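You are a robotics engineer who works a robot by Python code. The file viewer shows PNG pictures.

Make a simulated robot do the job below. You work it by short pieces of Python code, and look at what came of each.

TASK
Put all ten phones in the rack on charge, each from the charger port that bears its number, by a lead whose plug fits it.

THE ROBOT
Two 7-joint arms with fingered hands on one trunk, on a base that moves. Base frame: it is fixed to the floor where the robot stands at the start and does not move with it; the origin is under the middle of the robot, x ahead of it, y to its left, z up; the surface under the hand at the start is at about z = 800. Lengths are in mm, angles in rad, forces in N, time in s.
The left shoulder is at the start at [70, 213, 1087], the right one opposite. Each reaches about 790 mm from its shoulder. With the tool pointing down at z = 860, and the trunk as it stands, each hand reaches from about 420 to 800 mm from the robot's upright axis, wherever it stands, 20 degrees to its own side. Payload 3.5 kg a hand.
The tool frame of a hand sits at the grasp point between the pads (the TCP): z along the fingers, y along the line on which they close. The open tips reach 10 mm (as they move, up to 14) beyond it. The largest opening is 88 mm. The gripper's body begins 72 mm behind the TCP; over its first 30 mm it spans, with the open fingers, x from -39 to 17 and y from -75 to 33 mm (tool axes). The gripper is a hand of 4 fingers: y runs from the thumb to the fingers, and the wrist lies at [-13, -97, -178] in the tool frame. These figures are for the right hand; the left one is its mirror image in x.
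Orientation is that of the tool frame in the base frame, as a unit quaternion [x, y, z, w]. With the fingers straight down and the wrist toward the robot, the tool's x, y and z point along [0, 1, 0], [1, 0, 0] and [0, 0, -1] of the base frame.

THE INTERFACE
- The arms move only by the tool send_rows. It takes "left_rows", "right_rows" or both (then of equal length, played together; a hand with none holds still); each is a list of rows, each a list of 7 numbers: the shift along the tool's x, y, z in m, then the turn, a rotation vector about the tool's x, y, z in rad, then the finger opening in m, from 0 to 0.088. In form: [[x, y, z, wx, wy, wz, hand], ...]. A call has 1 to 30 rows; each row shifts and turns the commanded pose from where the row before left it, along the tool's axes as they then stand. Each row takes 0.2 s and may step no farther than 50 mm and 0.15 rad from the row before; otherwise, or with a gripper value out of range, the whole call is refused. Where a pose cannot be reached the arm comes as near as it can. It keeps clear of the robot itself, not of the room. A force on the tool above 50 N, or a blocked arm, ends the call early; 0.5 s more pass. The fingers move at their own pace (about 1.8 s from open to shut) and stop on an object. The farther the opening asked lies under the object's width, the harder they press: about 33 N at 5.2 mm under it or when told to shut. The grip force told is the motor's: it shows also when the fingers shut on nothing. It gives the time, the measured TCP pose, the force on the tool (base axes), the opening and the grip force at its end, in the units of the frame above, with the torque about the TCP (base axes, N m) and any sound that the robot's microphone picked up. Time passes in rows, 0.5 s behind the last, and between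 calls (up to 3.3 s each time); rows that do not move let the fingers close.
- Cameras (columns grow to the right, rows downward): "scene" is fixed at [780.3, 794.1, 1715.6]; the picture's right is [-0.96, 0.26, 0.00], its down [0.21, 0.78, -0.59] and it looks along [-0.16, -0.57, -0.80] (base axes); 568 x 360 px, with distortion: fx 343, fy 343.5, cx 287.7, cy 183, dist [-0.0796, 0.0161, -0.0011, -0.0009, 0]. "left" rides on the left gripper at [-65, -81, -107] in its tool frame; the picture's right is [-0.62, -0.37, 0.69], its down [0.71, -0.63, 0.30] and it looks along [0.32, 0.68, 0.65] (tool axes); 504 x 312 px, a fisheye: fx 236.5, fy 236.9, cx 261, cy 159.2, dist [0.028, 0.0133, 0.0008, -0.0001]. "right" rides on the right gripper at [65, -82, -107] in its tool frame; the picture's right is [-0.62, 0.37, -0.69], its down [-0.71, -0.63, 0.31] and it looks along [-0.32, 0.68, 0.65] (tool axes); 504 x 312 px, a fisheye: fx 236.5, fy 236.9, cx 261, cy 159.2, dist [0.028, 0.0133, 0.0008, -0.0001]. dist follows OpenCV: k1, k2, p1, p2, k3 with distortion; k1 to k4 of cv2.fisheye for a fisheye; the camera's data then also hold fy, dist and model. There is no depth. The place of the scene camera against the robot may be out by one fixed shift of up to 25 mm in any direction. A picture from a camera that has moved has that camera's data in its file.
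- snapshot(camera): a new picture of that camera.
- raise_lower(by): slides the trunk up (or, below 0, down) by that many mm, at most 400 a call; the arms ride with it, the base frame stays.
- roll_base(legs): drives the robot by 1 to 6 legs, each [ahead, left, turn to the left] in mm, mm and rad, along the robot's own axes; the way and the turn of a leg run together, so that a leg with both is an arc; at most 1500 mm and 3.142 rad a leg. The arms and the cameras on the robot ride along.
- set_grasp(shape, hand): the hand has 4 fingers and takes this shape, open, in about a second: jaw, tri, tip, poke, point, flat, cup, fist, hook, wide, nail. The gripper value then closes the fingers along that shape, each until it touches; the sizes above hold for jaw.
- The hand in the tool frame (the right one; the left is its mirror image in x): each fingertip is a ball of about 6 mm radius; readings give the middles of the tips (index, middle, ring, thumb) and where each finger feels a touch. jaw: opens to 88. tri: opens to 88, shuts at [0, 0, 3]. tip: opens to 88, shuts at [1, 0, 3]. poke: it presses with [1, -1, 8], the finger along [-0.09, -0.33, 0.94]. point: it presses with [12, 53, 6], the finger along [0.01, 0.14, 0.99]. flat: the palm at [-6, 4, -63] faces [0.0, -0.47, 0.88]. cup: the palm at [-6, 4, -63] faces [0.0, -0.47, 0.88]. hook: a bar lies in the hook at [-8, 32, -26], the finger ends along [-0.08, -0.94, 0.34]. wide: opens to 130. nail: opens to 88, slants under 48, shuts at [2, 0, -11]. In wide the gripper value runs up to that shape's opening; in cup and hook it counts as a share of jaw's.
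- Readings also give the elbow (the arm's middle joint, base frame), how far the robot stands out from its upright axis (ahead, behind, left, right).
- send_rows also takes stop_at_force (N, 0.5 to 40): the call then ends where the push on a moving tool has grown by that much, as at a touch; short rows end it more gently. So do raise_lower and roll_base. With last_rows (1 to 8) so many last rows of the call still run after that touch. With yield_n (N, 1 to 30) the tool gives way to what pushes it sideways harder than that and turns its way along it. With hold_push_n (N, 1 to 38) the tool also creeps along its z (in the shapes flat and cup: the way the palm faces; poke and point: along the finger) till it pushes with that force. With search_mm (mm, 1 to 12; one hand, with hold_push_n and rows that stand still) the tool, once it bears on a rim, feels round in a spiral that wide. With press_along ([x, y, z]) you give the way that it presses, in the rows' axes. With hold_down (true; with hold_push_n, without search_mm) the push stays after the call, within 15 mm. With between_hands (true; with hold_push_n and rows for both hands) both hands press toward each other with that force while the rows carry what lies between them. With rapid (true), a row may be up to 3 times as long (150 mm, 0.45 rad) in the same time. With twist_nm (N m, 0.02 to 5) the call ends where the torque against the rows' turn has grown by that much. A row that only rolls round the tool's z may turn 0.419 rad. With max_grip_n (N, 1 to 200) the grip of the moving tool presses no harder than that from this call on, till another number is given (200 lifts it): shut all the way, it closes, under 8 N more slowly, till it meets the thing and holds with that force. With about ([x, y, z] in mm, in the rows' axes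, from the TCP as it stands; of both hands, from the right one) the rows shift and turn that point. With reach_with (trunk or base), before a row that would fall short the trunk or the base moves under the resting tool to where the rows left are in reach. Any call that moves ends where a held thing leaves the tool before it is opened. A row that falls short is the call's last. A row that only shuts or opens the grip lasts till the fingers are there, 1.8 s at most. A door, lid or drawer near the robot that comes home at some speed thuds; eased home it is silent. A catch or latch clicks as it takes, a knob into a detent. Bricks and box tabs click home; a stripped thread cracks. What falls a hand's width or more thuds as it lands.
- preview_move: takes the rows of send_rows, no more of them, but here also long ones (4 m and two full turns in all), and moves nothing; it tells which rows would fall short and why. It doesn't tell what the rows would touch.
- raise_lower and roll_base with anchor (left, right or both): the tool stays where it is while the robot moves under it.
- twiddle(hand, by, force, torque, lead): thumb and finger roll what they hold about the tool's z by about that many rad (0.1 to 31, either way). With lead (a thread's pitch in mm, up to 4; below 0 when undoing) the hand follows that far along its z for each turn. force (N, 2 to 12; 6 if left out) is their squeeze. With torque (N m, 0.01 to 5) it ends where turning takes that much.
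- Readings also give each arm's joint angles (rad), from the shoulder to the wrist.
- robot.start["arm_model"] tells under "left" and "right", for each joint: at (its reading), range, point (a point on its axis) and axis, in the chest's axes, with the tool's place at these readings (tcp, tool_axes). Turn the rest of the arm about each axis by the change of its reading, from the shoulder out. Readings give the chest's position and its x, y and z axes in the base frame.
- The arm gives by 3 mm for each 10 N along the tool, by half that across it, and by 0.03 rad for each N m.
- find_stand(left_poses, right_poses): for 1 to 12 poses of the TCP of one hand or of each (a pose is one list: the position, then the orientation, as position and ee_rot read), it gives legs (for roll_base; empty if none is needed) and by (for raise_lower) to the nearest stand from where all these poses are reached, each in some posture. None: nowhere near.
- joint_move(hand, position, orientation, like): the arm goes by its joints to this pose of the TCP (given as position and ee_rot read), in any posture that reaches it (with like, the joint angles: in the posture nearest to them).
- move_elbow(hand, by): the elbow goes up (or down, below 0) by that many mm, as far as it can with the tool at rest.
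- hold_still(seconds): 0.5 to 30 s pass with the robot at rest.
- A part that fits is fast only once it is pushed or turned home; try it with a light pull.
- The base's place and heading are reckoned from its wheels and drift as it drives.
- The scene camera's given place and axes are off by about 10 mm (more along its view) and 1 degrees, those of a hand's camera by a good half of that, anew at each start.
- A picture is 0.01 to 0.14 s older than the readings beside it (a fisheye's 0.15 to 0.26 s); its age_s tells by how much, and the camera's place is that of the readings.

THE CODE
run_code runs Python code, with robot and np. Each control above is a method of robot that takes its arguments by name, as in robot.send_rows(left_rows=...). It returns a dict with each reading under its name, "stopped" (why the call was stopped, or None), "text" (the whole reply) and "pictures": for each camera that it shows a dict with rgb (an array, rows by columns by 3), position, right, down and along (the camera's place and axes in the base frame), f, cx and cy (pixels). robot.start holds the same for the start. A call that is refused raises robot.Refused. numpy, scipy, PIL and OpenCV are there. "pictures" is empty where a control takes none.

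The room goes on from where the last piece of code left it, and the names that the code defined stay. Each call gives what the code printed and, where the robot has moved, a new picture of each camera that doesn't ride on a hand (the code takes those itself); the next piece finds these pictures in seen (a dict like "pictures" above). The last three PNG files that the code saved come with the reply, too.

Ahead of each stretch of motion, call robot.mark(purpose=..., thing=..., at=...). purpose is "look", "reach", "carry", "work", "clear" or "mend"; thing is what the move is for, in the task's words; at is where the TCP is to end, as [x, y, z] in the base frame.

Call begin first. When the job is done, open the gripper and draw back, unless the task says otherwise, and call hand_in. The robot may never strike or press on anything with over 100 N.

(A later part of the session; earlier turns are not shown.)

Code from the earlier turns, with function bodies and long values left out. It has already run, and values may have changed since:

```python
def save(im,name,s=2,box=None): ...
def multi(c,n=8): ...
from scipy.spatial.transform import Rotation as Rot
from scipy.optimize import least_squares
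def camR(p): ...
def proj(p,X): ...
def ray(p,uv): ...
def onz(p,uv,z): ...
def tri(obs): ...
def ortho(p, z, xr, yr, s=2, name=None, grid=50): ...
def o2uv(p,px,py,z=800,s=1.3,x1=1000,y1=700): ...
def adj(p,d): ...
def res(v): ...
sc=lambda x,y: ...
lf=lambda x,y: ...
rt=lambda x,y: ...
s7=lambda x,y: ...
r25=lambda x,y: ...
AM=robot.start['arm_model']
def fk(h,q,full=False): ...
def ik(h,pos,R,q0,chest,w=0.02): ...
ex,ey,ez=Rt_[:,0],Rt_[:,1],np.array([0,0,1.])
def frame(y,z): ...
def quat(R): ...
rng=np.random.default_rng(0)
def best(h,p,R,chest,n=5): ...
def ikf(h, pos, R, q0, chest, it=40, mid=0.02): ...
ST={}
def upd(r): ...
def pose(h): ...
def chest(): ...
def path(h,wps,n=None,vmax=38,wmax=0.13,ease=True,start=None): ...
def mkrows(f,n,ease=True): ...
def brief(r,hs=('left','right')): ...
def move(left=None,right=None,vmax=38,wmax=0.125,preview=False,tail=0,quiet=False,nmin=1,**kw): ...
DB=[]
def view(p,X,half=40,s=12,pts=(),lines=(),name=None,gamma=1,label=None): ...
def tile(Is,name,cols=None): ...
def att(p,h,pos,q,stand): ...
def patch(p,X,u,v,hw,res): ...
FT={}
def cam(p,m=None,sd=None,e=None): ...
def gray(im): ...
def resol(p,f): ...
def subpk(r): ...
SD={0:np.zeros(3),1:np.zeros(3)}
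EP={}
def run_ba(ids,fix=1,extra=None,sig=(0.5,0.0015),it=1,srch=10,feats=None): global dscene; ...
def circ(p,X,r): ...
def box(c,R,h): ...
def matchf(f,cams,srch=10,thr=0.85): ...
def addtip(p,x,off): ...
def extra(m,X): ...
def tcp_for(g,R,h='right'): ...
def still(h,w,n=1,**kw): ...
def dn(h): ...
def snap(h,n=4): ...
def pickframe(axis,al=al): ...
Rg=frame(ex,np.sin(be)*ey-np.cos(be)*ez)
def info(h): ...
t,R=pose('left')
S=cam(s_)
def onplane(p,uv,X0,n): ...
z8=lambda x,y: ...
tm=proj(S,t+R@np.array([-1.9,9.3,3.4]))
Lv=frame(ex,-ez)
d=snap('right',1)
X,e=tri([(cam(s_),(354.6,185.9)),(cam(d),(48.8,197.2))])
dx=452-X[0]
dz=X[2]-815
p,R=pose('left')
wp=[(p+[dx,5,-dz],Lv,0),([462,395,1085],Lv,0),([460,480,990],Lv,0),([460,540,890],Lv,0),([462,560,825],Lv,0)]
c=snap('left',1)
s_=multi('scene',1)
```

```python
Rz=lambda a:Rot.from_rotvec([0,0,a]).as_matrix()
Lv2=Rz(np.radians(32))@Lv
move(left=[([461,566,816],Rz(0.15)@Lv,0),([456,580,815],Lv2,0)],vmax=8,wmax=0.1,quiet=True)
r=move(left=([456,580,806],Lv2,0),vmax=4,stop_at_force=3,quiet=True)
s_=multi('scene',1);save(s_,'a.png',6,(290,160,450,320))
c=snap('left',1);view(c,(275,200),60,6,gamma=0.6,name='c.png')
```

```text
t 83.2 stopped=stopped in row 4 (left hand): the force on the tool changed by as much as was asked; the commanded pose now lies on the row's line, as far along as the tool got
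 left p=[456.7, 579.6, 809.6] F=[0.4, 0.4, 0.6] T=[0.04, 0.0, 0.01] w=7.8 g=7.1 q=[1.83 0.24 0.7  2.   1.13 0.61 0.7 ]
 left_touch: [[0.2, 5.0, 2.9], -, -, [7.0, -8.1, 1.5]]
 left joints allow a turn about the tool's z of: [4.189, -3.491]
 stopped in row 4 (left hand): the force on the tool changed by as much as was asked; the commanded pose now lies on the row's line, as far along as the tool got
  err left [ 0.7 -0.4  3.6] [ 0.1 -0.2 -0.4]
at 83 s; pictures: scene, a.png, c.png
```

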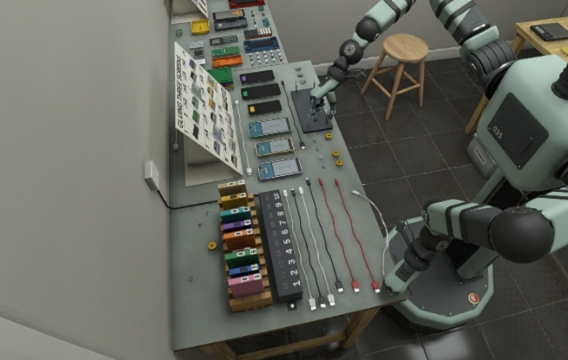

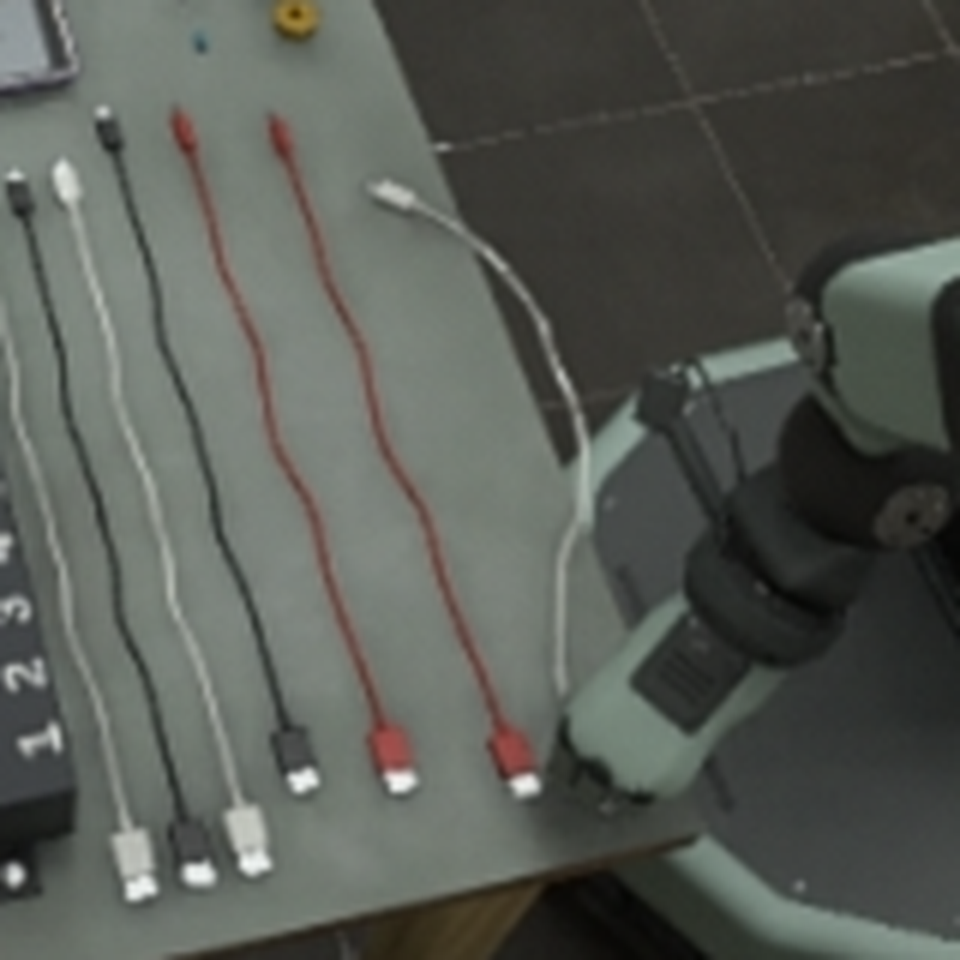

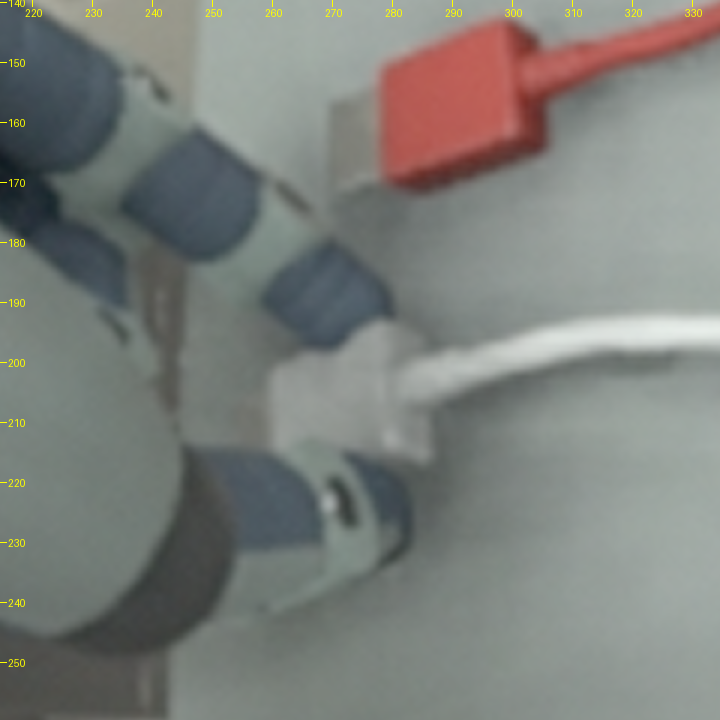

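```python
robot.mark(purpose='clear',thing='white lead',at=[480,640,950])
r=still('left',26,4);
p,R=pose('left')
move(left=(p+[0,0,50],R,30),vmax=15,quiet=True)
c=snap('left',2);ortho(cam(c),808,(410,510),(520,620),7,'a.png',grid=10)
s_=multi('scene',1);save(s_,'b.png',5,(290,160,450,320))
al=np.radians(44);ca,sa=np.cos(al),np.sin(al)
RpickA=frame(ex,sa*ey-ca*ez);RinsA=frame(ey,ca*ex-sa*ez);LinsP=frame(-ey,ca*ex-sa*ez)
qr=np.array([1.9,0.7,0.5,2.0,-0.3,0.4,-0.5]);ql=np.array([1.9,0.5,0.6,2.0,0.5,0.5,-0.3])
tests=[('right',[456,580,806],RpickA),('right',[640,560,806],RpickA),('right',[520,540,1150],RpickA),('left',[520,490,840],LinsP),('right',[722,460,875],RinsA),('left',[815,517,980],LinsP),('left',[700,500,1100],LinsP),('right',[713,255,875],RinsA),('left',[805,250,975],LinsP)]
for cz in (1100,1170,1250):
  for cx in (0,60,130):
    for cy in (400,480,560):
        ch=(np.array([cx,cy,cz]),np.eye(3))
        o=[ikf(h,p,R,qr if h=='right' else ql,ch) for h,p,R in tests]
        print(ch[0],' '.join('%3.0f/%.2f'%(e,m) for q,e,m in o))
ch=(np.array([60,480,1170]),np.eye(3))
for h,p,R in tests[:7]:
    q,e,m=ikf(h,p,R,qr if h=='right' else ql,ch);print(h,p,q.round(2),(fk(h,q,True)[2][3]+ch[0]).round())
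```

```text
[   0  400 1100]   0/0.37   0/0.31   0/0.45   0/0.50   0/0.31  41/0.42   0/0.73   0/0.65  88/0.02
[   0  480 1100]   0/0.58   0/0.47   0/0.37   0/0.56   0/0.39  49/0.02   0/0.57   0/0.80 138/0.02
[   0  560 1100]   0/0.45   0/0.66   0/0.35   0/0.35   0/0.55  63/0.02   0/0.37   0/0.64 220/0.02
[  60  400 1100]   0/0.40   0/0.35   0/0.35   0/0.27   0/0.35   0/0.63   0/0.55   0/0.72  34/0.02
[  60  480 1100]   0/0.41   0/0.56   0/0.35   0/0.33   0/0.44   0/0.47   0/0.60   0/0.88 111/0.02
[  60  560 1100]   0/0.26   0/0.76   0/0.35   0/0.35   0/0.61   1/0.17   0/0.51   0/0.81 206/0.02
[ 130  400 1100]   0/0.48   0/0.41   0/0.35   0/0.03   0/0.35   0/0.79   0/0.38   0/0.69   0/0.26
[ 130  480 1100]   0/0.24   0/0.62   0/0.31   0/0.10   0/0.49   0/0.63   0/0.45   0/0.75 115/0.02
[ 130  560 1100]   0/0.08   0/0.63   0/0.20   0/0.25   0/0.69   0/0.44   0/0.52   0/0.74 227/0.02
[   0  400 1170]   0/0.35   0/0.19   0/0.50   0/0.66   0/0.25  47/0.02   0/0.74   0/0.62  92/0.02
[   0  480 1170]   0/0.57   0/0.41   0/0.50   0/0.43   0/0.36  52/0.04   0/0.58   0/0.71 138/0.02
[   0  560 1170]   0/0.63   0/0.61   0/0.42   0/0.35   0/0.52  66/0.02   0/0.38   0/0.35 240/0.08
[  60  400 1170]   0/0.40   0/0.34   0/0.44   0/0.43   0/0.35   0/0.56   0/0.64   0/0.68  37/0.02
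[  60  480 1170]   0/0.58   0/0.52   0/0.36   0/0.38   0/0.40   0/0.44   0/0.68   0/0.80 115/0.02
[  60  560 1170]   0/0.45   0/0.71   0/0.30   0/0.35   0/0.58   3/0.16   0/0.49   0/0.71 213/0.02
[ 130  400 1170]   0/0.39   0/0.37   0/0.35   0/0.15   0/0.35   0/0.75   0/0.49   0/0.77   0/0.26
[ 130  480 1170]   0/0.44   0/0.59   0/0.18   0/0.28   0/0.45   0/0.58   0/0.55   0/0.76 128/0.02
[ 130  560 1170]   0/0.31   0/0.79   0/0.05   0/0.35   0/0.65   0/0.40   0/0.59   0/0.74 242/0.02
[   0  400 1250]   0/0.35  32/0.19   0/0.49   0/0.52  22/0.28  59/0.02   0/0.72   0/0.39  96/0.20
[   0  480 1250]   0/0.52   3/0.16   0/0.58   0/0.35   1/0.16  64/0.02   0/0.55   0/0.35 140/0.13
[   0  560 1250]   0/0.72   0/0.47   0/0.47   0/0.35   0/0.35  78/0.02   0/0.36  28/0.26 239/0.09
[  60  400 1250]   0/0.35   0/0.25   0/0.47   0/0.43   0/0.33   0/0.33   0/0.78   0/0.64  50/0.02
[  60  480 1250]   0/0.55   0/0.43   0/0.35   0/0.35   0/0.36   2/0.16   0/0.64   0/0.72 125/0.02
[  60  560 1250]   0/0.74   0/0.62   0/0.23   0/0.35   0/0.54  22/0.04   0/0.44   0/0.62 197/0.02
[ 130  400 1250]   0/0.35   0/0.35   0/0.31   0/0.17   0/0.35   0/0.68   0/0.61   0/0.71   0/0.21
[ 130  480 1250]   0/0.53   0/0.52   0/0.11   0/0.35   0/0.40   0/0.51   0/0.65   0/0.69 121/0.02
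[ 130  560 1250]   0/0.48   0/0.72  25/0.02   0/0.35   0/0.60   0/0.35   0/0.51   0/0.61 242/0.02
right [456, 580, 806] [ 1.42  0.19  0.78  1.93 -0.23  0.98 -0.36] [ 415.  229. 1108.]
right [640, 560, 806] [ 1.5   0.11  0.76  1.29 -0.07  0.36 -0.1 ] [ 421.  252. 1128.]
right [520, 540, 1150] [2.61 0.33 0.91 2.11 0.4  0.15 0.59] [ 287.  192. 1408.]
left [520, 490, 840] [ 1.9  -0.02  0.17  2.02 -0.72  0.73 -2.2 ] [ 415.  680. 1240.]
right [722, 460, 875] [ 1.82 -0.    0.26  1.24 -0.39  0.15 -1.75] [ 420.  273. 1217.]
left [815, 517, 980] [ 1.68  0.04  0.52  0.54 -0.3  -0.52 -1.81] [ 424.  689. 1180.]
left [700, 500, 1100] [ 2.29  0.29  0.65  1.5  -0.02 -0.2  -1.87] [ 360.  758. 1343.]
at 87 s; pictures: scene, a.png, b.png
```

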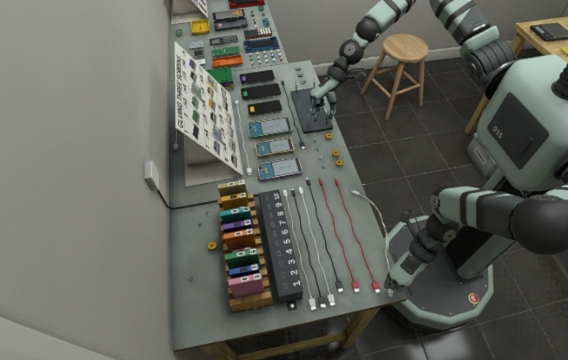

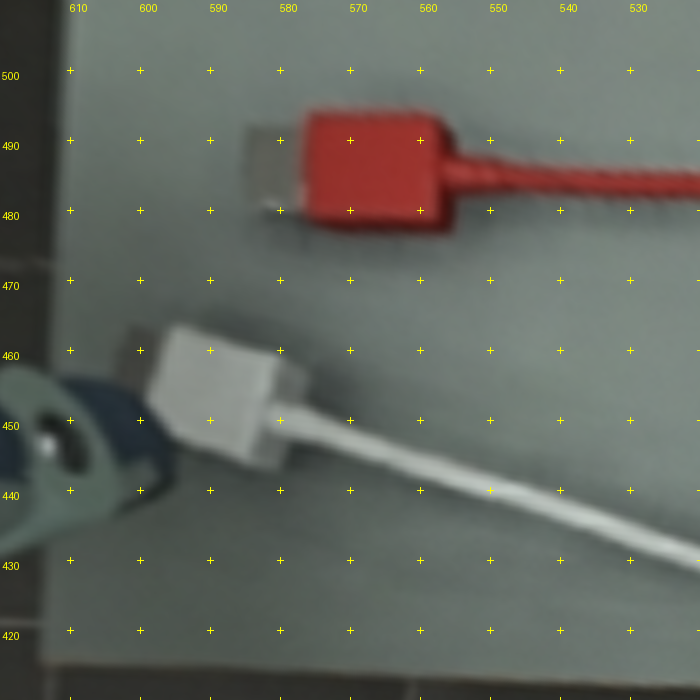

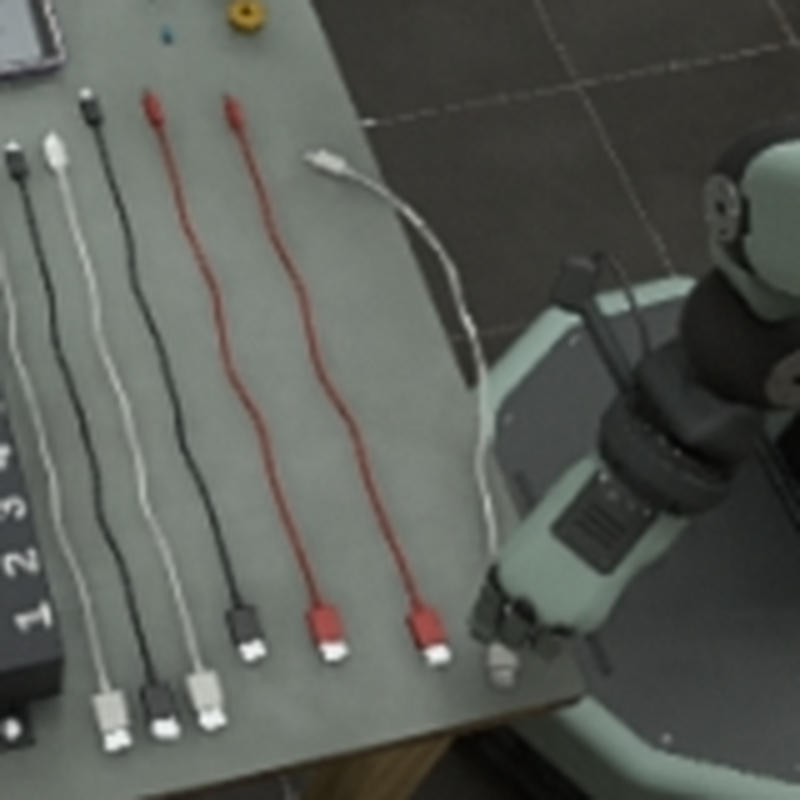

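```python
cL=c
robot.mark(purpose='reach',thing='white lead, USB plug',at=[453,590,806])
move(left=[([450,620,930],Lv,34),([440,720,980],LinsP,34)],quiet=True,wmax=0.14)
r=upd(robot.roll_base(legs=[[125,0,0]]));STAND=2;SD[2]=np.zeros(3);print(r['robot x, y, heading'],r['stopped'])
axA=np.array([0.28,0.96,0]);Rp=pickframe(axA,al)
move(right=([490,440,960],frame(ex,np.sin(.6)*ey-np.cos(.6)*ez),30),quiet=True,tail=1)
a=snap('right',2)
G=np.array([453.5,589,806])
move(right=(tcp_for(G+[0,0,35],Rp),Rp,29),tail=2)
b=snap('right',3)
save(a,'a.png',2);
Rb=np.array([Rp[:,1],axA,ez]).T
view(cam(b),G,40,10,lines=[box(G-[0,0,2],Rb,[8,9.5,4])],gamma=0.7,name='b.png')
```

```text
[122.6, 400.5, -0.004] None
t 98.7 stopped=None
 right p=[464.4, 546.1, 875.3] F=[0.3, 0.3, 0.0] T=[-0.03, 0.03, -0.01] w=30.0 g=0.2 q=[ 1.7  -0.42  1.06  2.04  1.47  0.99  1.55]
 right hand out of reach, approached as far as the arm can: row 5 (row 5: joint 2, 5 at its end (1 is at the shoulder); short by 9.0 mm and 0.017 rad)
 right joints allow a turn about the tool's z of: [3.665, -0.349]
  err right [ 11.5 -40.9  32.8] [-2.5  0.7  3.9]
at 99 s; pictures: scene, a.png, b.png
```

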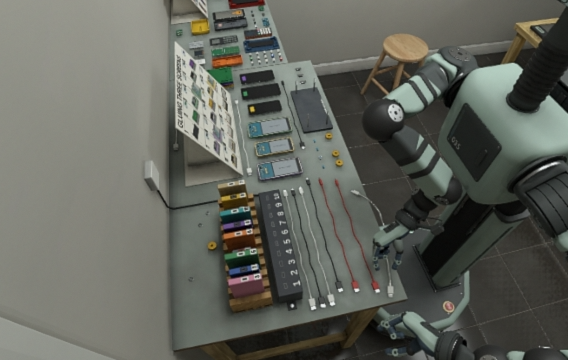

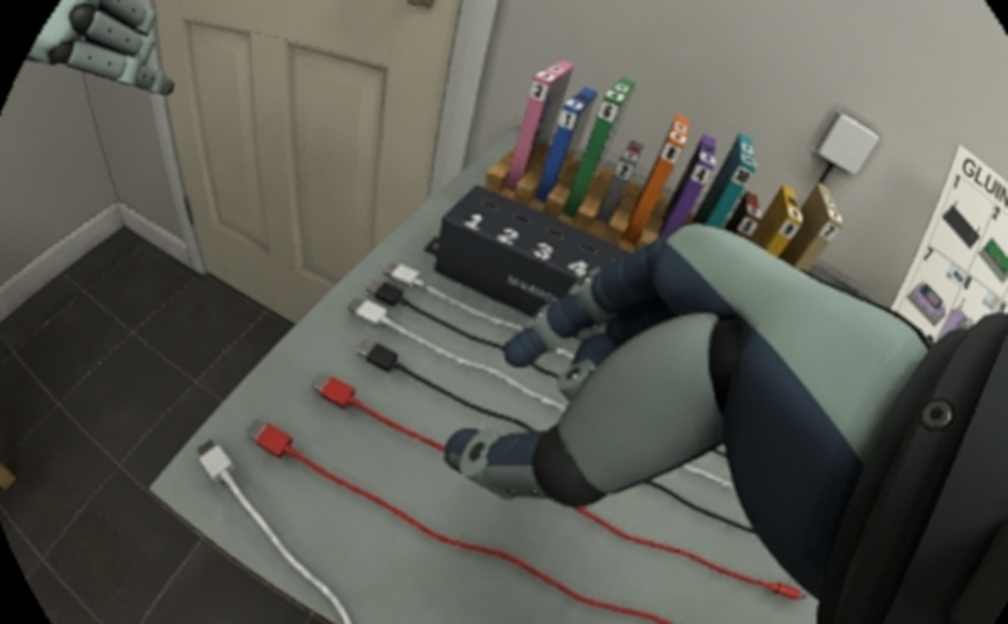

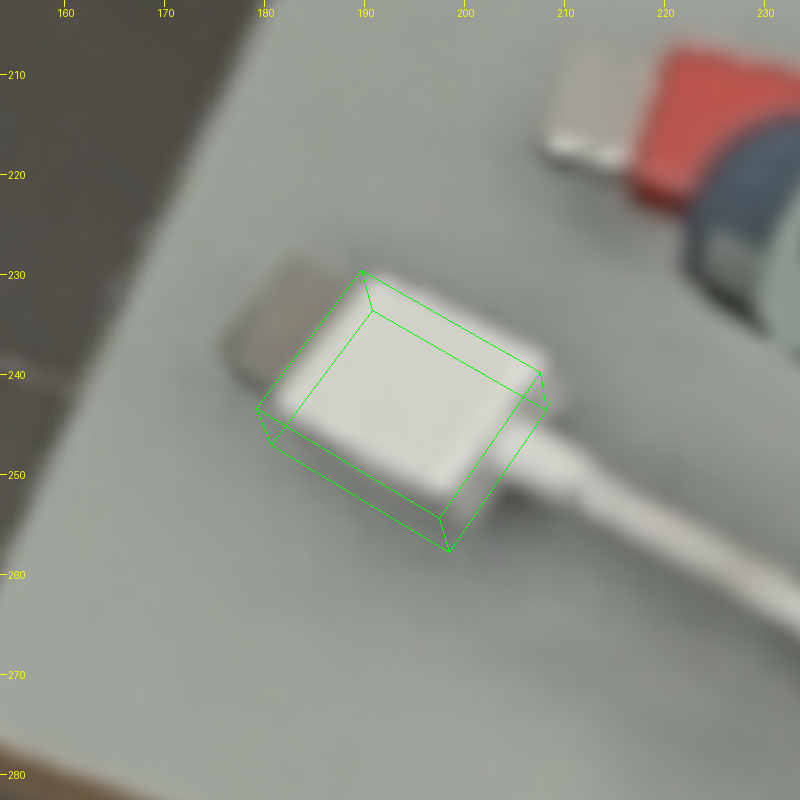

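```python
print(ST['right_elbow'])
p,R=pose('right');q,e,m=ikf('right',p,R,qr,chest());print(q,m,fk('right',q,True)[2][3]+chest()[0])
r=upd(robot.move_elbow(hand='right',by=-70));brief(r,['right']);print(ST['right_elbow'])
move(right=(tcp_for(G,Rp),Rp,29),preview=True)
```

```text
[449.4, 330.6, 1188.1]
[ 0.826  0.147  1.689  2.087  0.79   1.533 -0.241] 0.42613793089797625 [409.864 173.697 968.489]
t 99.2 stopped=None
 right p=[464.4, 546.3, 875.3] F=[0.3, 0.3, -0.2] T=[0.0, 0.01, 0.01] w=30.0 g=0.1 q=[ 1.7  -0.42  1.06  2.04  1.46  0.99  1.55]
 right hand out of reach, approached as far as the arm can: row 1
[449.4, 330.6, 1188.1]
4 right hand would fall short: row 3 (row 3: the arm would meet the robot's body; short by 5.0 mm and 0.0 rad; another posture of the arm reaches the last pose; with reach_with the robot looks for a place from which the rows are in reach)
right fingertips at the last pose, as now bent (base frame): [[474.0, 584.0, 804.0], [441.0, 556.0, 831.0], [434.0, 543.0, 826.0], [432.0, 594.0, 806.0]]
at 99 s; pictures: scene
```

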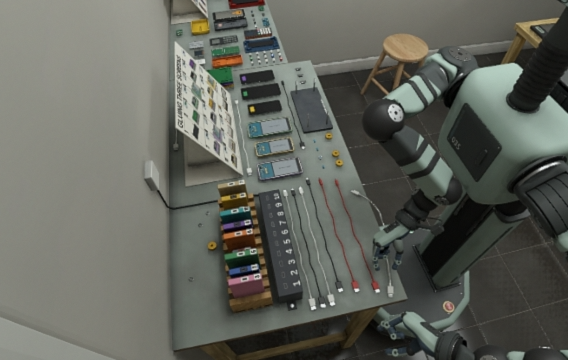

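```python
def postures(h,p,R,ch=None,n=60):
    ch=ch or chest();rg=np.array(AM[h]['range']);out=[]
    for i in range(n):
        q0=rg[:,0]+(rg[:,1]-rg[:,0])*rng.uniform(.1,.9,7)
        q,e,m=ikf(h,p,R,q0,ch,it=30,mid=0.003)
        if e<0.5 and not any(np.abs(q-o[0]).max()<0.3 for o in out): out.append((q,m))
    out.sort(key=lambda o:o[0][0])
    for q,m in out:
        pts=fk(h,q,True)[2]@ch[1].T+ch[0];print(q.round(2),'m %.2f'%m,'elb',pts[3].round(),'w1',pts[4].round(),'w2',pts[5].round())
    return out
o=postures('right',tcp_for(G,Rp),Rp)
```

```text
[ 0.33 -0.08  1.5   1.7  -1.28  0.98 -2.22] m 0.18 elb [281. 240. 889.] w1 [260. 462. 900.] w2 [323. 487. 927.]
[ 0.68 -0.1   1.13  1.68 -1.39  1.26 -1.85] m 0.07 elb [365. 244. 933.] w1 [281. 445. 885.] w2 [323. 487. 927.]
[ 0.91 -0.12  0.95  1.72 -1.18  1.42 -1.4 ] m 0.28 elb [410. 247. 976.] w1 [308. 427. 889.] w2 [323. 487. 927.]
[ 1.   -0.1   0.94  1.77 -0.89  1.46 -1.08] m 0.30 elb [426. 241. 995.] w1 [326. 419. 902.] w2 [323. 487. 927.]
[ 1.07 -0.06  1.02  1.82 -0.33  1.47 -0.58] m 0.34 elb [ 439.  232. 1012.] w1 [349. 419. 929.] w2 [323. 487. 927.]
[ 1.08 -0.06  1.08  1.83 -0.03  1.47 -0.33] m 0.34 elb [ 442.  232. 1017.] w1 [357. 425. 944.] w2 [323. 487. 927.]
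[ 1.08 -0.08  1.16  1.82  0.37  1.47 -0.01] m 0.33 elb [ 443.  238. 1020.] w1 [364. 439. 961.] w2 [323. 487. 927.]
[ 1.09 -0.15  1.23  1.77  0.9   1.46  0.47] m 0.25 elb [ 441.  260. 1026.] w1 [365. 466. 982.] w2 [323. 487. 927.]
[ 1.13 -0.24  1.21  1.72  1.22  1.41  0.82] m 0.16 elb [ 439.  286. 1039.] w1 [357. 488. 991.] w2 [323. 487. 927.]
[ 1.25 -0.38  1.09  1.68  1.39  1.29  1.18] m 0.02 elb [ 437.  322. 1071.] w1 [338. 507. 994.] w2 [323. 487. 927.]
at 99 s; pictures: none, as the robot has not moved
```

```python
T=tcp_for(G+[0,0,60],Rp)
q,e,m=ikf('right',T,Rp,np.array([1.15,-0.03,1.05,1.95,-0.1,1.45,-0.3]),chest());print(q,m)
try:
    r=upd(robot.joint_move(hand='right',position=T.tolist(),orientation=quat(Rp),like=q.tolist()));brief(r,['right'])
except robot.Refused as e: print('refused',e)
move(right=(tcp_for(G,Rp),Rp,29),preview=True)
c=snap('right',3)
ids=[0,1,2,3,4,5,6,11,13,a['id'],b['id'],c['id']]+[p['id'] for p in DB if p.get('hand')=='right' and 14<p['id']<a['id']][:1]
tile([view(cam(x),G,25,12,gamma=0.7) for x in (b,c,cL)],'a.png')
```

```text
[ 1.011  0.008  1.313  1.975  0.033  1.582 -0.523] 0.40974236611350584
t 101.9 stopped=None
 right p=[452.8, 587.8, 867.9] F=[0.4, 0.2, -0.5] T=[0.02, 0.01, 0.01] w=30.0 g=0.0 q=[ 1.    0.    1.33  1.97  0.11  1.59 -0.47]
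2 every row is in reach
right fingertips at the last pose, as now bent (base frame): [[474.0, 583.0, 804.0], [441.0, 556.0, 831.0], [434.0, 542.0, 826.0], [432.0, 594.0, 806.0]]
at 102 s; pictures: scene, a.png
```

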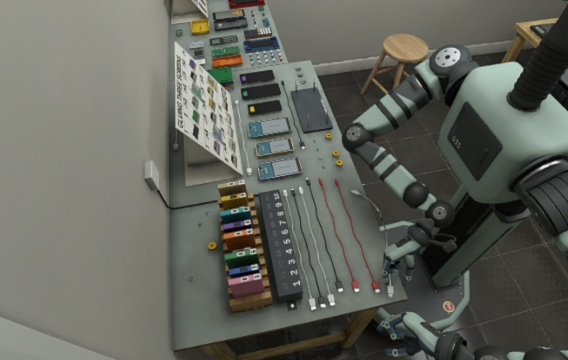

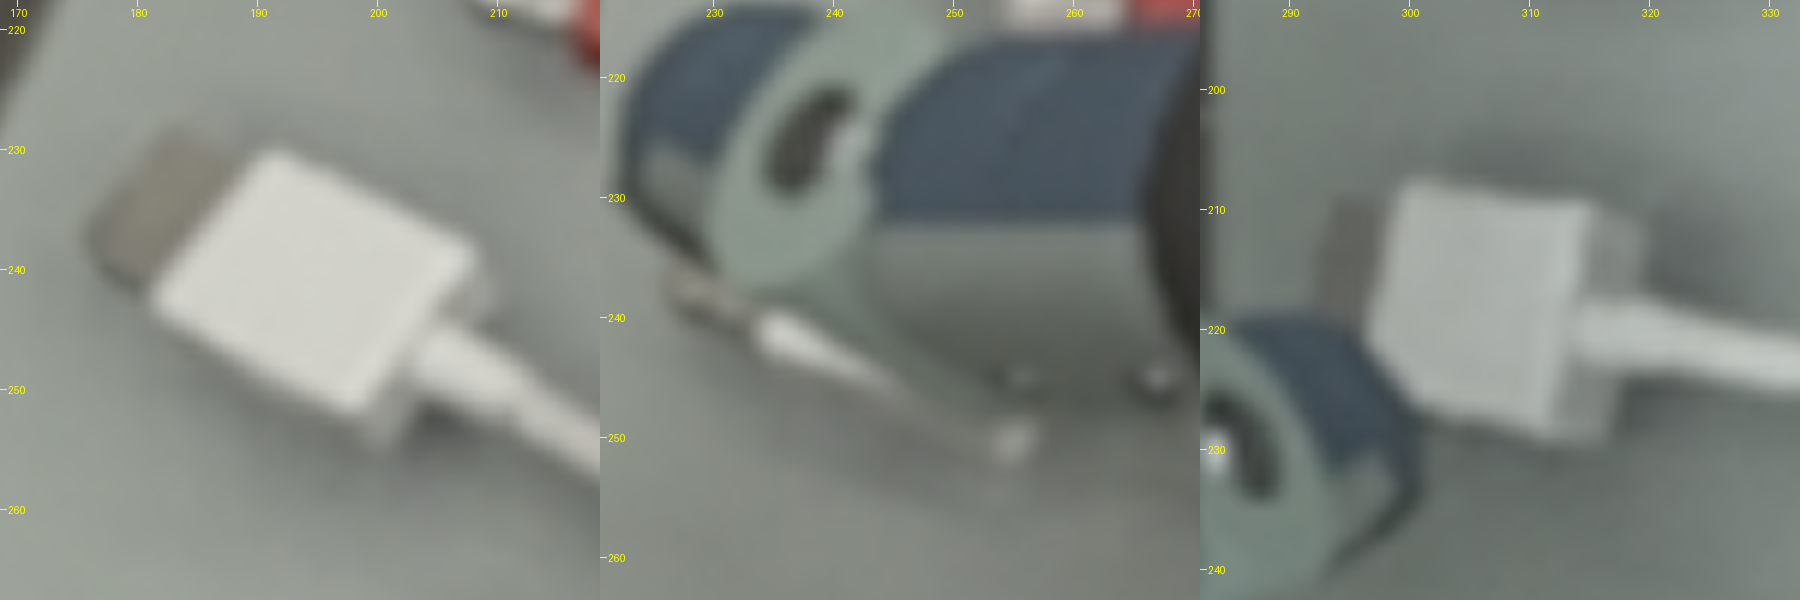

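```python
for k in ['A6','s6']:
    FT[k]=dict(X=np.array({'A6':[486.5,567,808.],'s6':[476,217.5,807.]}[k]),u=-ey,v=-ex,hw=14)
print([(p['id'],p['hand'],p['stand']) for p in DB[14:]])
ids=[0,1,2,3,4,5,6,11,13,20,a['id'],b['id'],c['id'],cL['id']]
ids=[i for i in ids if 'hand' in DB[i]]
O=run_ba(ids,it=2,extra=extra)
def camw(p): return cam(p,sd=SD[p['stand']],e=EP.get(p['id']))
def fitplug(obs,c0,R0,prior=None,sig=(20,1)):
    # obs: (camera, local point, uv); plug frame columns: width, axis(to tip), normal
    def f(v):
        R=Rot.from_rotvec(v[3:]).as_matrix()@R0
        r=[(proj(p,c0+v[:3]+R@np.array(x,float))-np.array(u))/0.4 for p,x,u in obs]
        r+=[v[:3]/sig[0],v[3:]/sig[1]]
        if prior: r.append(np.atleast_1d(prior(c0+v[:3],R)))
        return np.concatenate(r)
    s=least_squares(f,np.zeros(6));print('res px',(s.fun[:2*len(obs)]*0.4).round(1))
    return c0+s.x[:3],Rot.from_rotvec(s.x[3:]).as_matrix()@R0
W_,L_,T_=8,9.5,4
B,CL=camw(b),camw(cL)
obs=[(B,(W_,L_,T_),(191.3,229.8)),(B,(-W_,L_,T_),(180.7,242.8)),(B,(-W_,-L_,T_),(198,252.5)),(B,(W_,-L_,T_),(208.5,238.7)),(B,(-W_,-L_,-T_),(200.5,255.8)),
(CL,(W_,L_,T_),(299.5,207.5)),(CL,(W_,-L_,T_),(315.3,209.3)),(CL,(-W_,-L_,T_),(311.5,228.5)),(CL,(W_,-L_,-T_),(319.8,211.5)),(CL,(-W_,-L_,-T_),(316.5,229.8))]
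cc,RR=fitplug(obs,G-[0,0,2],Rb);print(cc,RR)
```

```text
[(14, 'left', 1), (15, 'left', 1), (16, 'left', 1), (17, 'left', 1), (18, 'left', 1), (19, 'right', 1), (20, 'left', 1), (21, 'right', 1), (22, 'right', 1), (23, 'right', 1), (24, 'right', 1), (25, 'left', 1), (26, 'right', 1), (27, 'left', 1), (28, 'right', 1), (29, 'left', 1), (30, 'left', 1), (31, 'left', 1), (32, 'right', 2), (33, 'right', 2), (34, 'right', 2)]
cost 69.9437276315092 n 428 {0: 20, 1: 5, 2: 5, 3: 26, 4: 25, 5: 16, 6: 21, 11: 14, 13: 7, 20: 4, 32: 10, 33: 10, 34: 8, 31: 4, 's': 29}
MNT {'left': array([-3.913, -1.683, -6.058,  0.001,  0.001, -0.004]), 'right': array([-0.075,  4.178, -2.757,  0.001,  0.012, -0.006])} 
sd [0.769 0.772 0.816 0.002 0.002 0.002 0.537 0.515 0.688 0.002 0.002 0.002]
scene [-0.277 10.989 -5.426  0.016 -0.014  0.02 ] {0: array([-2.407, -1.643,  0.001]), 1: array([0., 0., 0.]), 2: array([ 0.491,  0.199, -0.002])}
0 [ 0.12  0.14 -0.47] [-0.1  0.2  0.3]
1 [-0.34 -0.02 -0.13] [-0.3  0.9  1.2]
2 [ 0.2  -0.17  0.21] [ 0.2 -0.9 -1.4]
3 [ 0.06 -0.07 -0.36] [0.5 1.1 0.1]
4 [-0.07  0.07  0.07] [ 0.4  0.3 -0.1]
5 [-0.02  0.15  0.13] [-0.4 -0.4  0.3]
6 [0.25 0.01 0.29] [-1.3 -1.5  0.7]
11 [-0.24  0.12  0.45] [ 0.3 -0.7 -0.2]
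13 [0.24 0.17 0.32] [ 0.6 -1.3  0.6]
20 [-0.18 -0.22 -0.25] [-0.7  1.1 -0.4]
32 [-0.03 -0.45 -0.25] [-1.4  0.9 -0.1]
33 [-0.51  0.31 -0.39] [-1.7  1.2  0.6]
34 [0.54 0.14 0.28] [ 4.1 -0.9 -0.3]
31 [-0.03 -0.19  0.1 ] [-0.2 -0.3 -0.5]
res px [-0.1 -0.4 -0.3 -0.1  0.  -0.3  0.1 -0.7 -0.5  1.  -0.6  0.1 -0.2 -0.2 -0.6  0.1  1.5 -0.3  0.8  0.3]
[453.409 588.339 805.703] [[ 0.954  0.282  0.097]
 [-0.294  0.944  0.149]
 [-0.05  -0.17   0.984]]
at 102 s; pictures: none, as the robot has not moved
```

```python
def tolocal(X):
    sd=SD[STAND];c0=np.array([700,400,0.]);return Rz(-sd[2])@(np.array(X,float)-c0-np.array([sd[0],sd[1],0]))+c0
G=tolocal(cc-RR[:,1]*0.5);G[2]=806.5;Rp=pickframe(RR[:,1],al)
def pinch_table(h,G,Rp,w=28,grip=18,push=3.5):
    move(**{h:[(tcp_for(G+[0,0,18],Rp,h),Rp,w),(tcp_for(G+[0,0,2.5],Rp,h),Rp,w)]},vmax=16,quiet=True)
    r=still(h,w,4,hold_push_n=push,press_along=dn(h));brief(r,[h]);info(h)
    return snap(h,2)
c1=pinch_table('right',G,Rp)
view(cam(c1),G,35,10,gamma=0.7,name='a.png')
```

```text
t 104.7 stopped=None
 right p=[452.0, 583.8, 808.5] F=[0.2, -1.0, 3.4] T=[0.03, -0.01, -0.01] w=24.7 g=0.0 q=[ 1.09 -0.06  1.08  1.84  0.03  1.49 -0.26]
 right_touch: [[-3.9, 18.5, 9.3], -, -, [-4.1, -19.7, 9.5]]
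 right joints allow a turn about the tool's z of: [0.873, -0.349]
  tips [[1.1, 17.9, 2.5], [1.3, -17.6, 1.5]] mid [452.8 585.9 807.9] touch [[-3.9, 18.5, 9.3], None, None, [-4.1, -19.7, 9.5]]
at 105 s; pictures: scene, a.png
```

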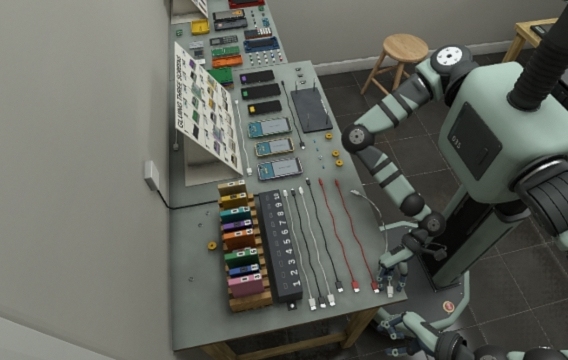

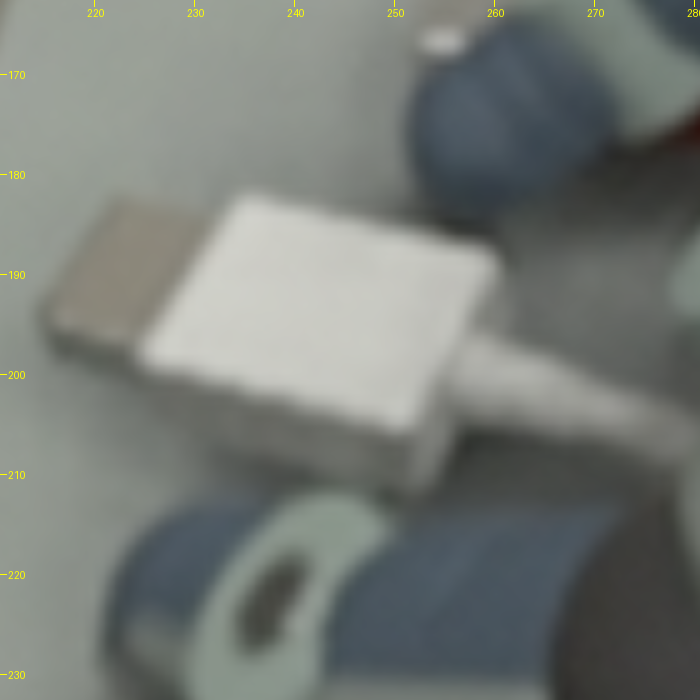

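```python
r=still('right',0,6,hold_push_n=3,press_along=dn('right'),max_grip_n=18);brief(r,['right']);info('right')
c2=snap('right',2)
robot.mark(purpose='carry',thing='white lead',at=[540,520,1130])
p,R=pose('right');move(right=(p+[0,-2,20],R,0),vmax=8,tail=2);info('right')
c3=snap('right',2)
tile([view(cam(c),(246,200),35,10,gamma=0.7) for c in (c2,c3)],'a.png')
```

```text
t 111.5 stopped=None
 right p=[452.1, 582.9, 809.6] F=[1.9, -0.5, 3.7] T=[0.02, 0.07, -0.01] w=26.4 g=0.1 q=[ 1.09 -0.06  1.08  1.85  0.03  1.49 -0.26]
 right_touch: [-, -, -, [-4.8, -23.6, 9.7]]
 right joints allow a turn about the tool's z of: [0.873, -0.349]
  tips [[0.4, 20.4, 4.4], [0.3, -21.2, 3.1]] mid [452.5 585.8 807.2] touch [None, None, None, [-4.8, -23.6, 9.7]]
t 113.5 stopped=None
 right p=[450.9, 582.4, 829.9] F=[-0.3, -0.2, -0.6] T=[-0.02, 0.03, 0.02] w=27.4 g=0.1 q=[ 1.08 -0.03  1.15  1.91  0.06  1.53 -0.31]
 right joints allow a turn about the tool's z of: [0.873, -0.524]
  err right [-1.2  1.5  0.3] [-0.  -0.2  0.1]
  tips [[0.4, 20.4, 4.4], [0.3, -21.2, 3.1]] mid [451.3 585.3 827.5] touch [None, None, None, [-4.8, -23.6, 9.7]]
at 115 s; pictures: scene, a.png
```

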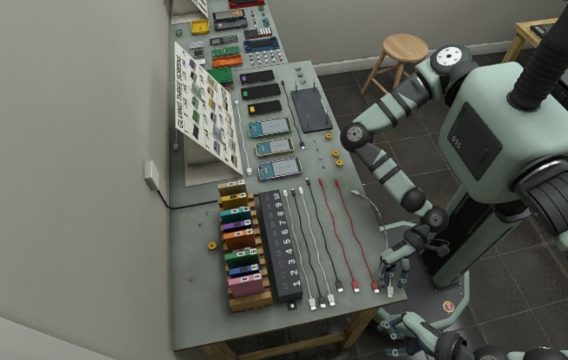

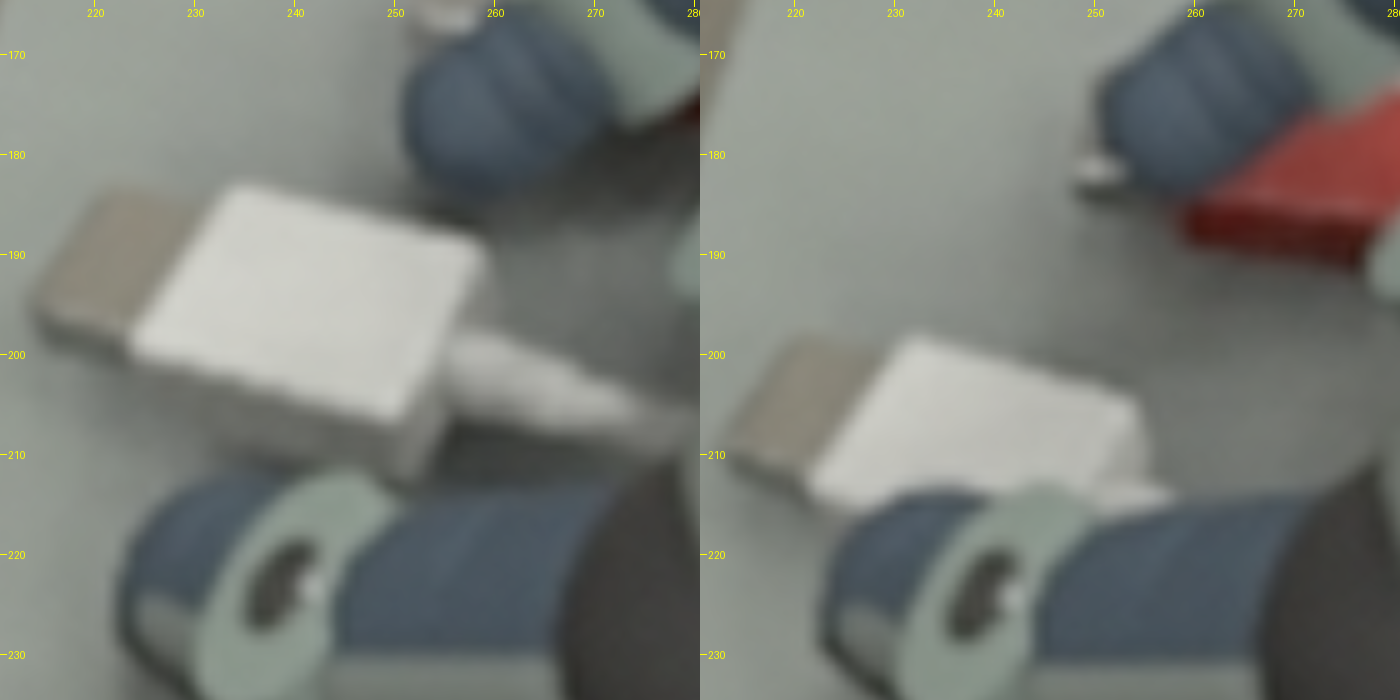

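```python
robot.mark(purpose='mend',thing='white lead, USB plug',at=G.tolist())
print(ST['text'])
r=still('right',32,3);print(r['text'][r['text'].find('right_position'):])
r=still('right',22,3);brief(r,['right']);info('right')
```

```text
t: 113.5
left_position: [563.8, 722.1, 978.0]
left_ee_rot: [0.921, -0.018, 0.39, 0.014]
left_contact_force: [0.0, 0.7, 0.2]
left_mean force: [0.04, -0.13, 0.34]
left_wrist_torque: [-0.01, 0.03, -0.01]
left_width: 31.9
left_grip_force: 0.1
left_shape: tip
left_fingertips: [[0.0, 22.9, 3.9], [7.4, -3.2, -39.6], [21.2, -5.1, -46.1], [0.7, -24.2, 2.4]]
left_joint angles: [2.517, 1.785, 0.728, 2.101, 0.827, -0.312, -2.958]
left_elbow: [182.6, 904.0, 1120.2]
right_position: [450.9, 582.4, 829.9]
right_ee_rot: [0.743, 0.553, 0.301, -0.225]
right_contact_force: [-0.3, -0.2, -0.6]
right_mean force: [-0.39, 0.21, 0.1]
right_wrist_torque: [-0.02, 0.03, 0.02]
right_width: 27.4
right_grip_force: 0.1
right_shape: tip
right_fingertips: [[0.4, 20.4, 4.4], [-7.1, -3.1, -40.0], [-20.6, -6.2, -45.5], [0.3, -21.2, 3.1]]
right_joint angles: [1.075, -0.026, 1.15, 1.909, 0.056, 1.531, -0.314]
right_elbow: [444.9, 221.4, 1020.6]
right joints allow a turn about the tool's z of: [0.873, -0.524]
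trunk travel left (down, up): [-733.0, 107.0]
robot x, y, heading: [122.5, 400.5, -0.004]
stands out: [457.0, 265.0, 574.0, 272.0]
chest position: [122.0, 402.9, 1169.4]
chest axes: [[1.0, 0.0026, -0.0021], [-0.0026, 1.0, -0.0021], [0.0021, 0.0021, 1.0]]
right_position: [450.9, 582.4, 829.8]
right_ee_rot: [0.743, 0.553, 0.301, -0.225]
right_contact_force: [-0.9, -0.6, 0.1]
right_mean force: [0.0, 0.23, -0.32]
right_wrist_torque: [-0.02, 0.02, -0.03]
right_width: 30.5
right_grip_force: 0.0
right_shape: tip
right_fingertips: [[0.2, 21.6, 4.0], [-7.1, -3.1, -40.0], [-20.6, -6.2, -45.5], [-0.4, -22.6, 3.4]]
right_joint angles: [1.077, -0.026, 1.148, 1.908, 0.056, 1.531, -0.312]
right_elbow: [444.9, 221.4, 1020.6]
right joints allow a turn about the tool's z of: [0.873, -0.524]
trunk travel left (down, up): [-733.0, 107.0]
robot x, y, heading: [122.5, 400.5, -0.004]
stands out: [457.0, 265.0, 574.0, 272.0]
chest position: [122.0, 402.8, 1169.4]
chest axes: [[1.0, 0.0026, -0.0021], [-0.0026, 1.0, -0.0021], [0.0021, 0.0021, 1.0]]
t 117.5 stopped=None
 right p=[450.9, 582.4, 829.8] F=[0.6, 0.4, 0.1] T=[0.0, 0.02, 0.0] w=19.8 g=0.0 q=[ 1.08 -0.03  1.15  1.91  0.06  1.53 -0.31]
 right joints allow a turn about the tool's z of: [0.873, -0.524]
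  tips [[0.6, 18.0, 3.8], [-0.2, -18.0, 3.5]] mid [451.7 585.  827.3] touch [None, None, None, [-4.8, -23.6, 9.7]]
at 118 s; pictures: scene
```

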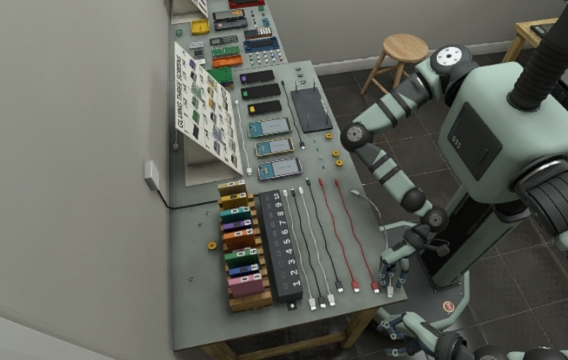

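```python
def upd(r):
    if 'left_position' in r:
        for k in [k for k in ST if k.endswith('touch') or k.endswith('mean force')]: ST.pop(k)
    ST.update({k:v for k,v in r.items() if k!='pictures'}); return r
robot.mark(purpose='reach',thing='white lead, USB plug',at=G.tolist())
move(right=(tcp_for(G+[0,0,2.5],Rp),Rp,22),vmax=8,quiet=True)
r=still('right',22,3,hold_push_n=2,press_along=dn('right'));brief(r,['right']);info('right')
r=still('right',0,6,max_grip_n=18);brief(r,['right']);info('right')
c2=snap('right',2);view(cam(c2),(246,200),35,10,gamma=0.7,name='a.png')
```

```text
t 119.7 stopped=None
 right p=[453.1, 584.1, 809.5] F=[0.9, -0.1, 2.5] T=[-0.02, -0.01, -0.01] w=24.3 g=0.0 q=[ 1.09 -0.06  1.08  1.84  0.03  1.49 -0.26]
 right_touch: [[-4.5, 17.6, 8.3], -, -, [-4.1, -19.2, 9.2]]
 right joints allow a turn about the tool's z of: [0.873, -0.349]
  tips [[-0.3, 17.3, 2.6], [0.2, -17.1, 1.9]] mid [453.6 585.5 807.9] touch [[-4.5, 17.6, 8.3], None, None, [-4.1, -19.2, 9.2]]
t 121.4 stopped=None
 right p=[453.0, 584.1, 809.3] F=[-0.6, 0.5, 1.3] T=[-0.01, -0.03, -0.01] w=12.1 g=7.3 q=[ 1.09 -0.06  1.08  1.84  0.03  1.49 -0.26]
 right_touch: [[1.4, 7.7, 2.4], -, -, [-0.1, -8.8, 3.0]]
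 right joints allow a turn about the tool's z of: [0.873, -0.349]
  tips [[1.3, 12.2, 3.6], [1.3, -11.7, 2.1]] mid [454.1 586.8 808.2] touch [[1.4, 7.7, 2.4], None, None, [-0.1, -8.8, 3.0]]
at 121 s; pictures: scene, a.png
```

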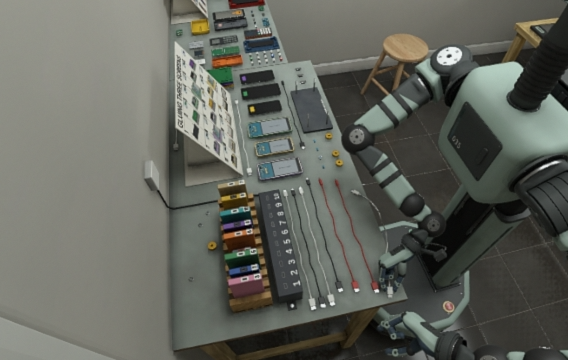

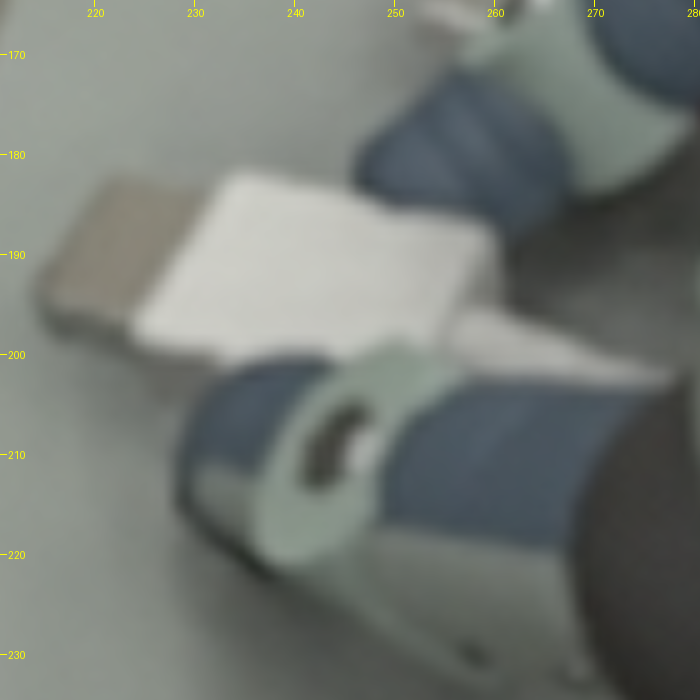

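```python
RAMP=[0]
def mkrows(f,n,ease=True):
    v=np.ones(n);k=RAMP[0]
    if k and n>=2*k-1:
        i=np.arange(n);v=np.minimum(1,np.minimum((i+.5)/k,(n-i-.5)/k))
    elif ease and n>=4: v[0]=v[-1]=0.45;v[1]=v[-2]=0.85
    us=np.r_[0,np.cumsum(v)]/v.sum();rows=[];a=f(0)
    for u in us[1:]:
        b=f(u);rows.append(list(a[1].T@(b[0]-a[0])/1000)+list(Rot.from_matrix(a[1].T@b[1]).as_rotvec())+[float(np.clip(b[2],0,88))/1000]);a=b
    return [[float(x) for x in r] for r in rows]
def smooth(n,**kw):
    RAMP[0]=5
    try: return move(nmin=n,**kw)
    finally: RAMP[0]=0
robot.mark(purpose='carry',thing='white lead',at=[540,490,1180])
wp=[([455,580,835],Rp,0),([480,490,1020],RpickA,0),([500,470,1125],RpickA,0),([540,480,1180],RpickA,0)]
t=move(right=wp,preview=True)
if 'every row' in t:
    smooth(28,right=wp);info('right')
    c3=snap('right',1);view(cam(c3),(246,200),35,10,gamma=0.7,name='a.png')
    s_=multi('scene',1);save(s_,'b.png',5,(290,130,450,320))
```

```text
13 right hand would fall short: row 10, 11, 12, 13 (row 10: the arm would meet the robot's body; short by 17.0 mm and 0.0 rad; another posture of the arm reaches the last pose; with reach_with the robot looks for a place from which the rows are in reach)
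right fingertips at the last pose, as now bent (base frame): [[552.0, 482.0, 1178.0], [535.0, 443.0, 1208.0], [531.0, 429.0, 1203.0], [528.0, 483.0, 1179.0]]
at 121 s; pictures: scene
```

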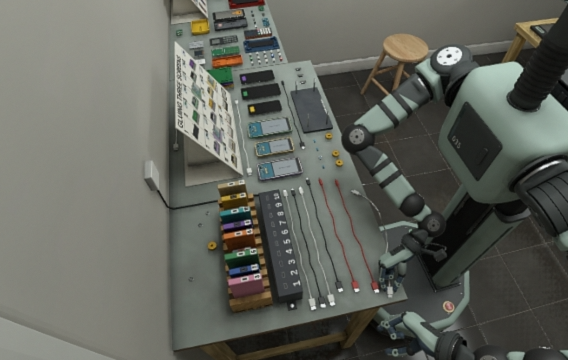

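```python
for e_ in ([580,480,1170],[600,500,1170],[560,420,1170],[620,450,1170]):
    e_=np.array(e_,float)
    wp=[([455,580,835],Rp,0),([500,490,1000],RpickA,0),(e_-[30,10,60],RpickA,0),(e_,RpickA,0)]
    print(e_);t=move(right=wp,preview=True)
```

```text
[ 580.  480. 1170.]
13 right hand would fall short: row 12, 13 (row 12: joint 3, 6 at its end (1 is at the shoulder); short by 11.0 mm and 0.0 rad; another posture of the arm reaches the last pose; with reach_with the robot looks for a place from which the rows are in reach)
right fingertips at the last pose, as now bent (base frame): [[592.0, 483.0, 1168.0], [575.0, 443.0, 1198.0], [571.0, 429.0, 1193.0], [568.0, 483.0, 1169.0]]
[ 600.  500. 1170.]
13 every row is in reach
right fingertips at the last pose, as now bent (base frame): [[611.0, 503.0, 1169.0], [595.0, 463.0, 1198.0], [591.0, 449.0, 1193.0], [587.0, 503.0, 1169.0]]
[ 560.  420. 1170.]
13 right hand would fall short: row 10, 11, 12, 13 (row 10: joint 3, 6 at its end (1 is at the shoulder); short by 14.0 mm and 0.0 rad; another posture of the arm reaches the last pose; with reach_with the robot looks for a place from which the rows are in reach)
right fingertips at the last pose, as now bent (base frame): [[572.0, 422.0, 1169.0], [555.0, 383.0, 1198.0], [551.0, 369.0, 1193.0], [548.0, 423.0, 1169.0]]
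[ 620.  450. 1170.]
13 right hand would fall short: row 12, 13 (row 12: joint 3, 6 at its end (1 is at the shoulder); short by 32.0 mm and 0.0 rad; another posture of the arm reaches the last pose; with reach_with the robot looks for a place from which the rows are in reach)
right fingertips at the last pose, as now bent (base frame): [[632.0, 452.0, 1169.0], [615.0, 413.0, 1198.0], [612.0, 399.0, 1193.0], [608.0, 453.0, 1169.0]]
at 121 s; pictures: scene
```

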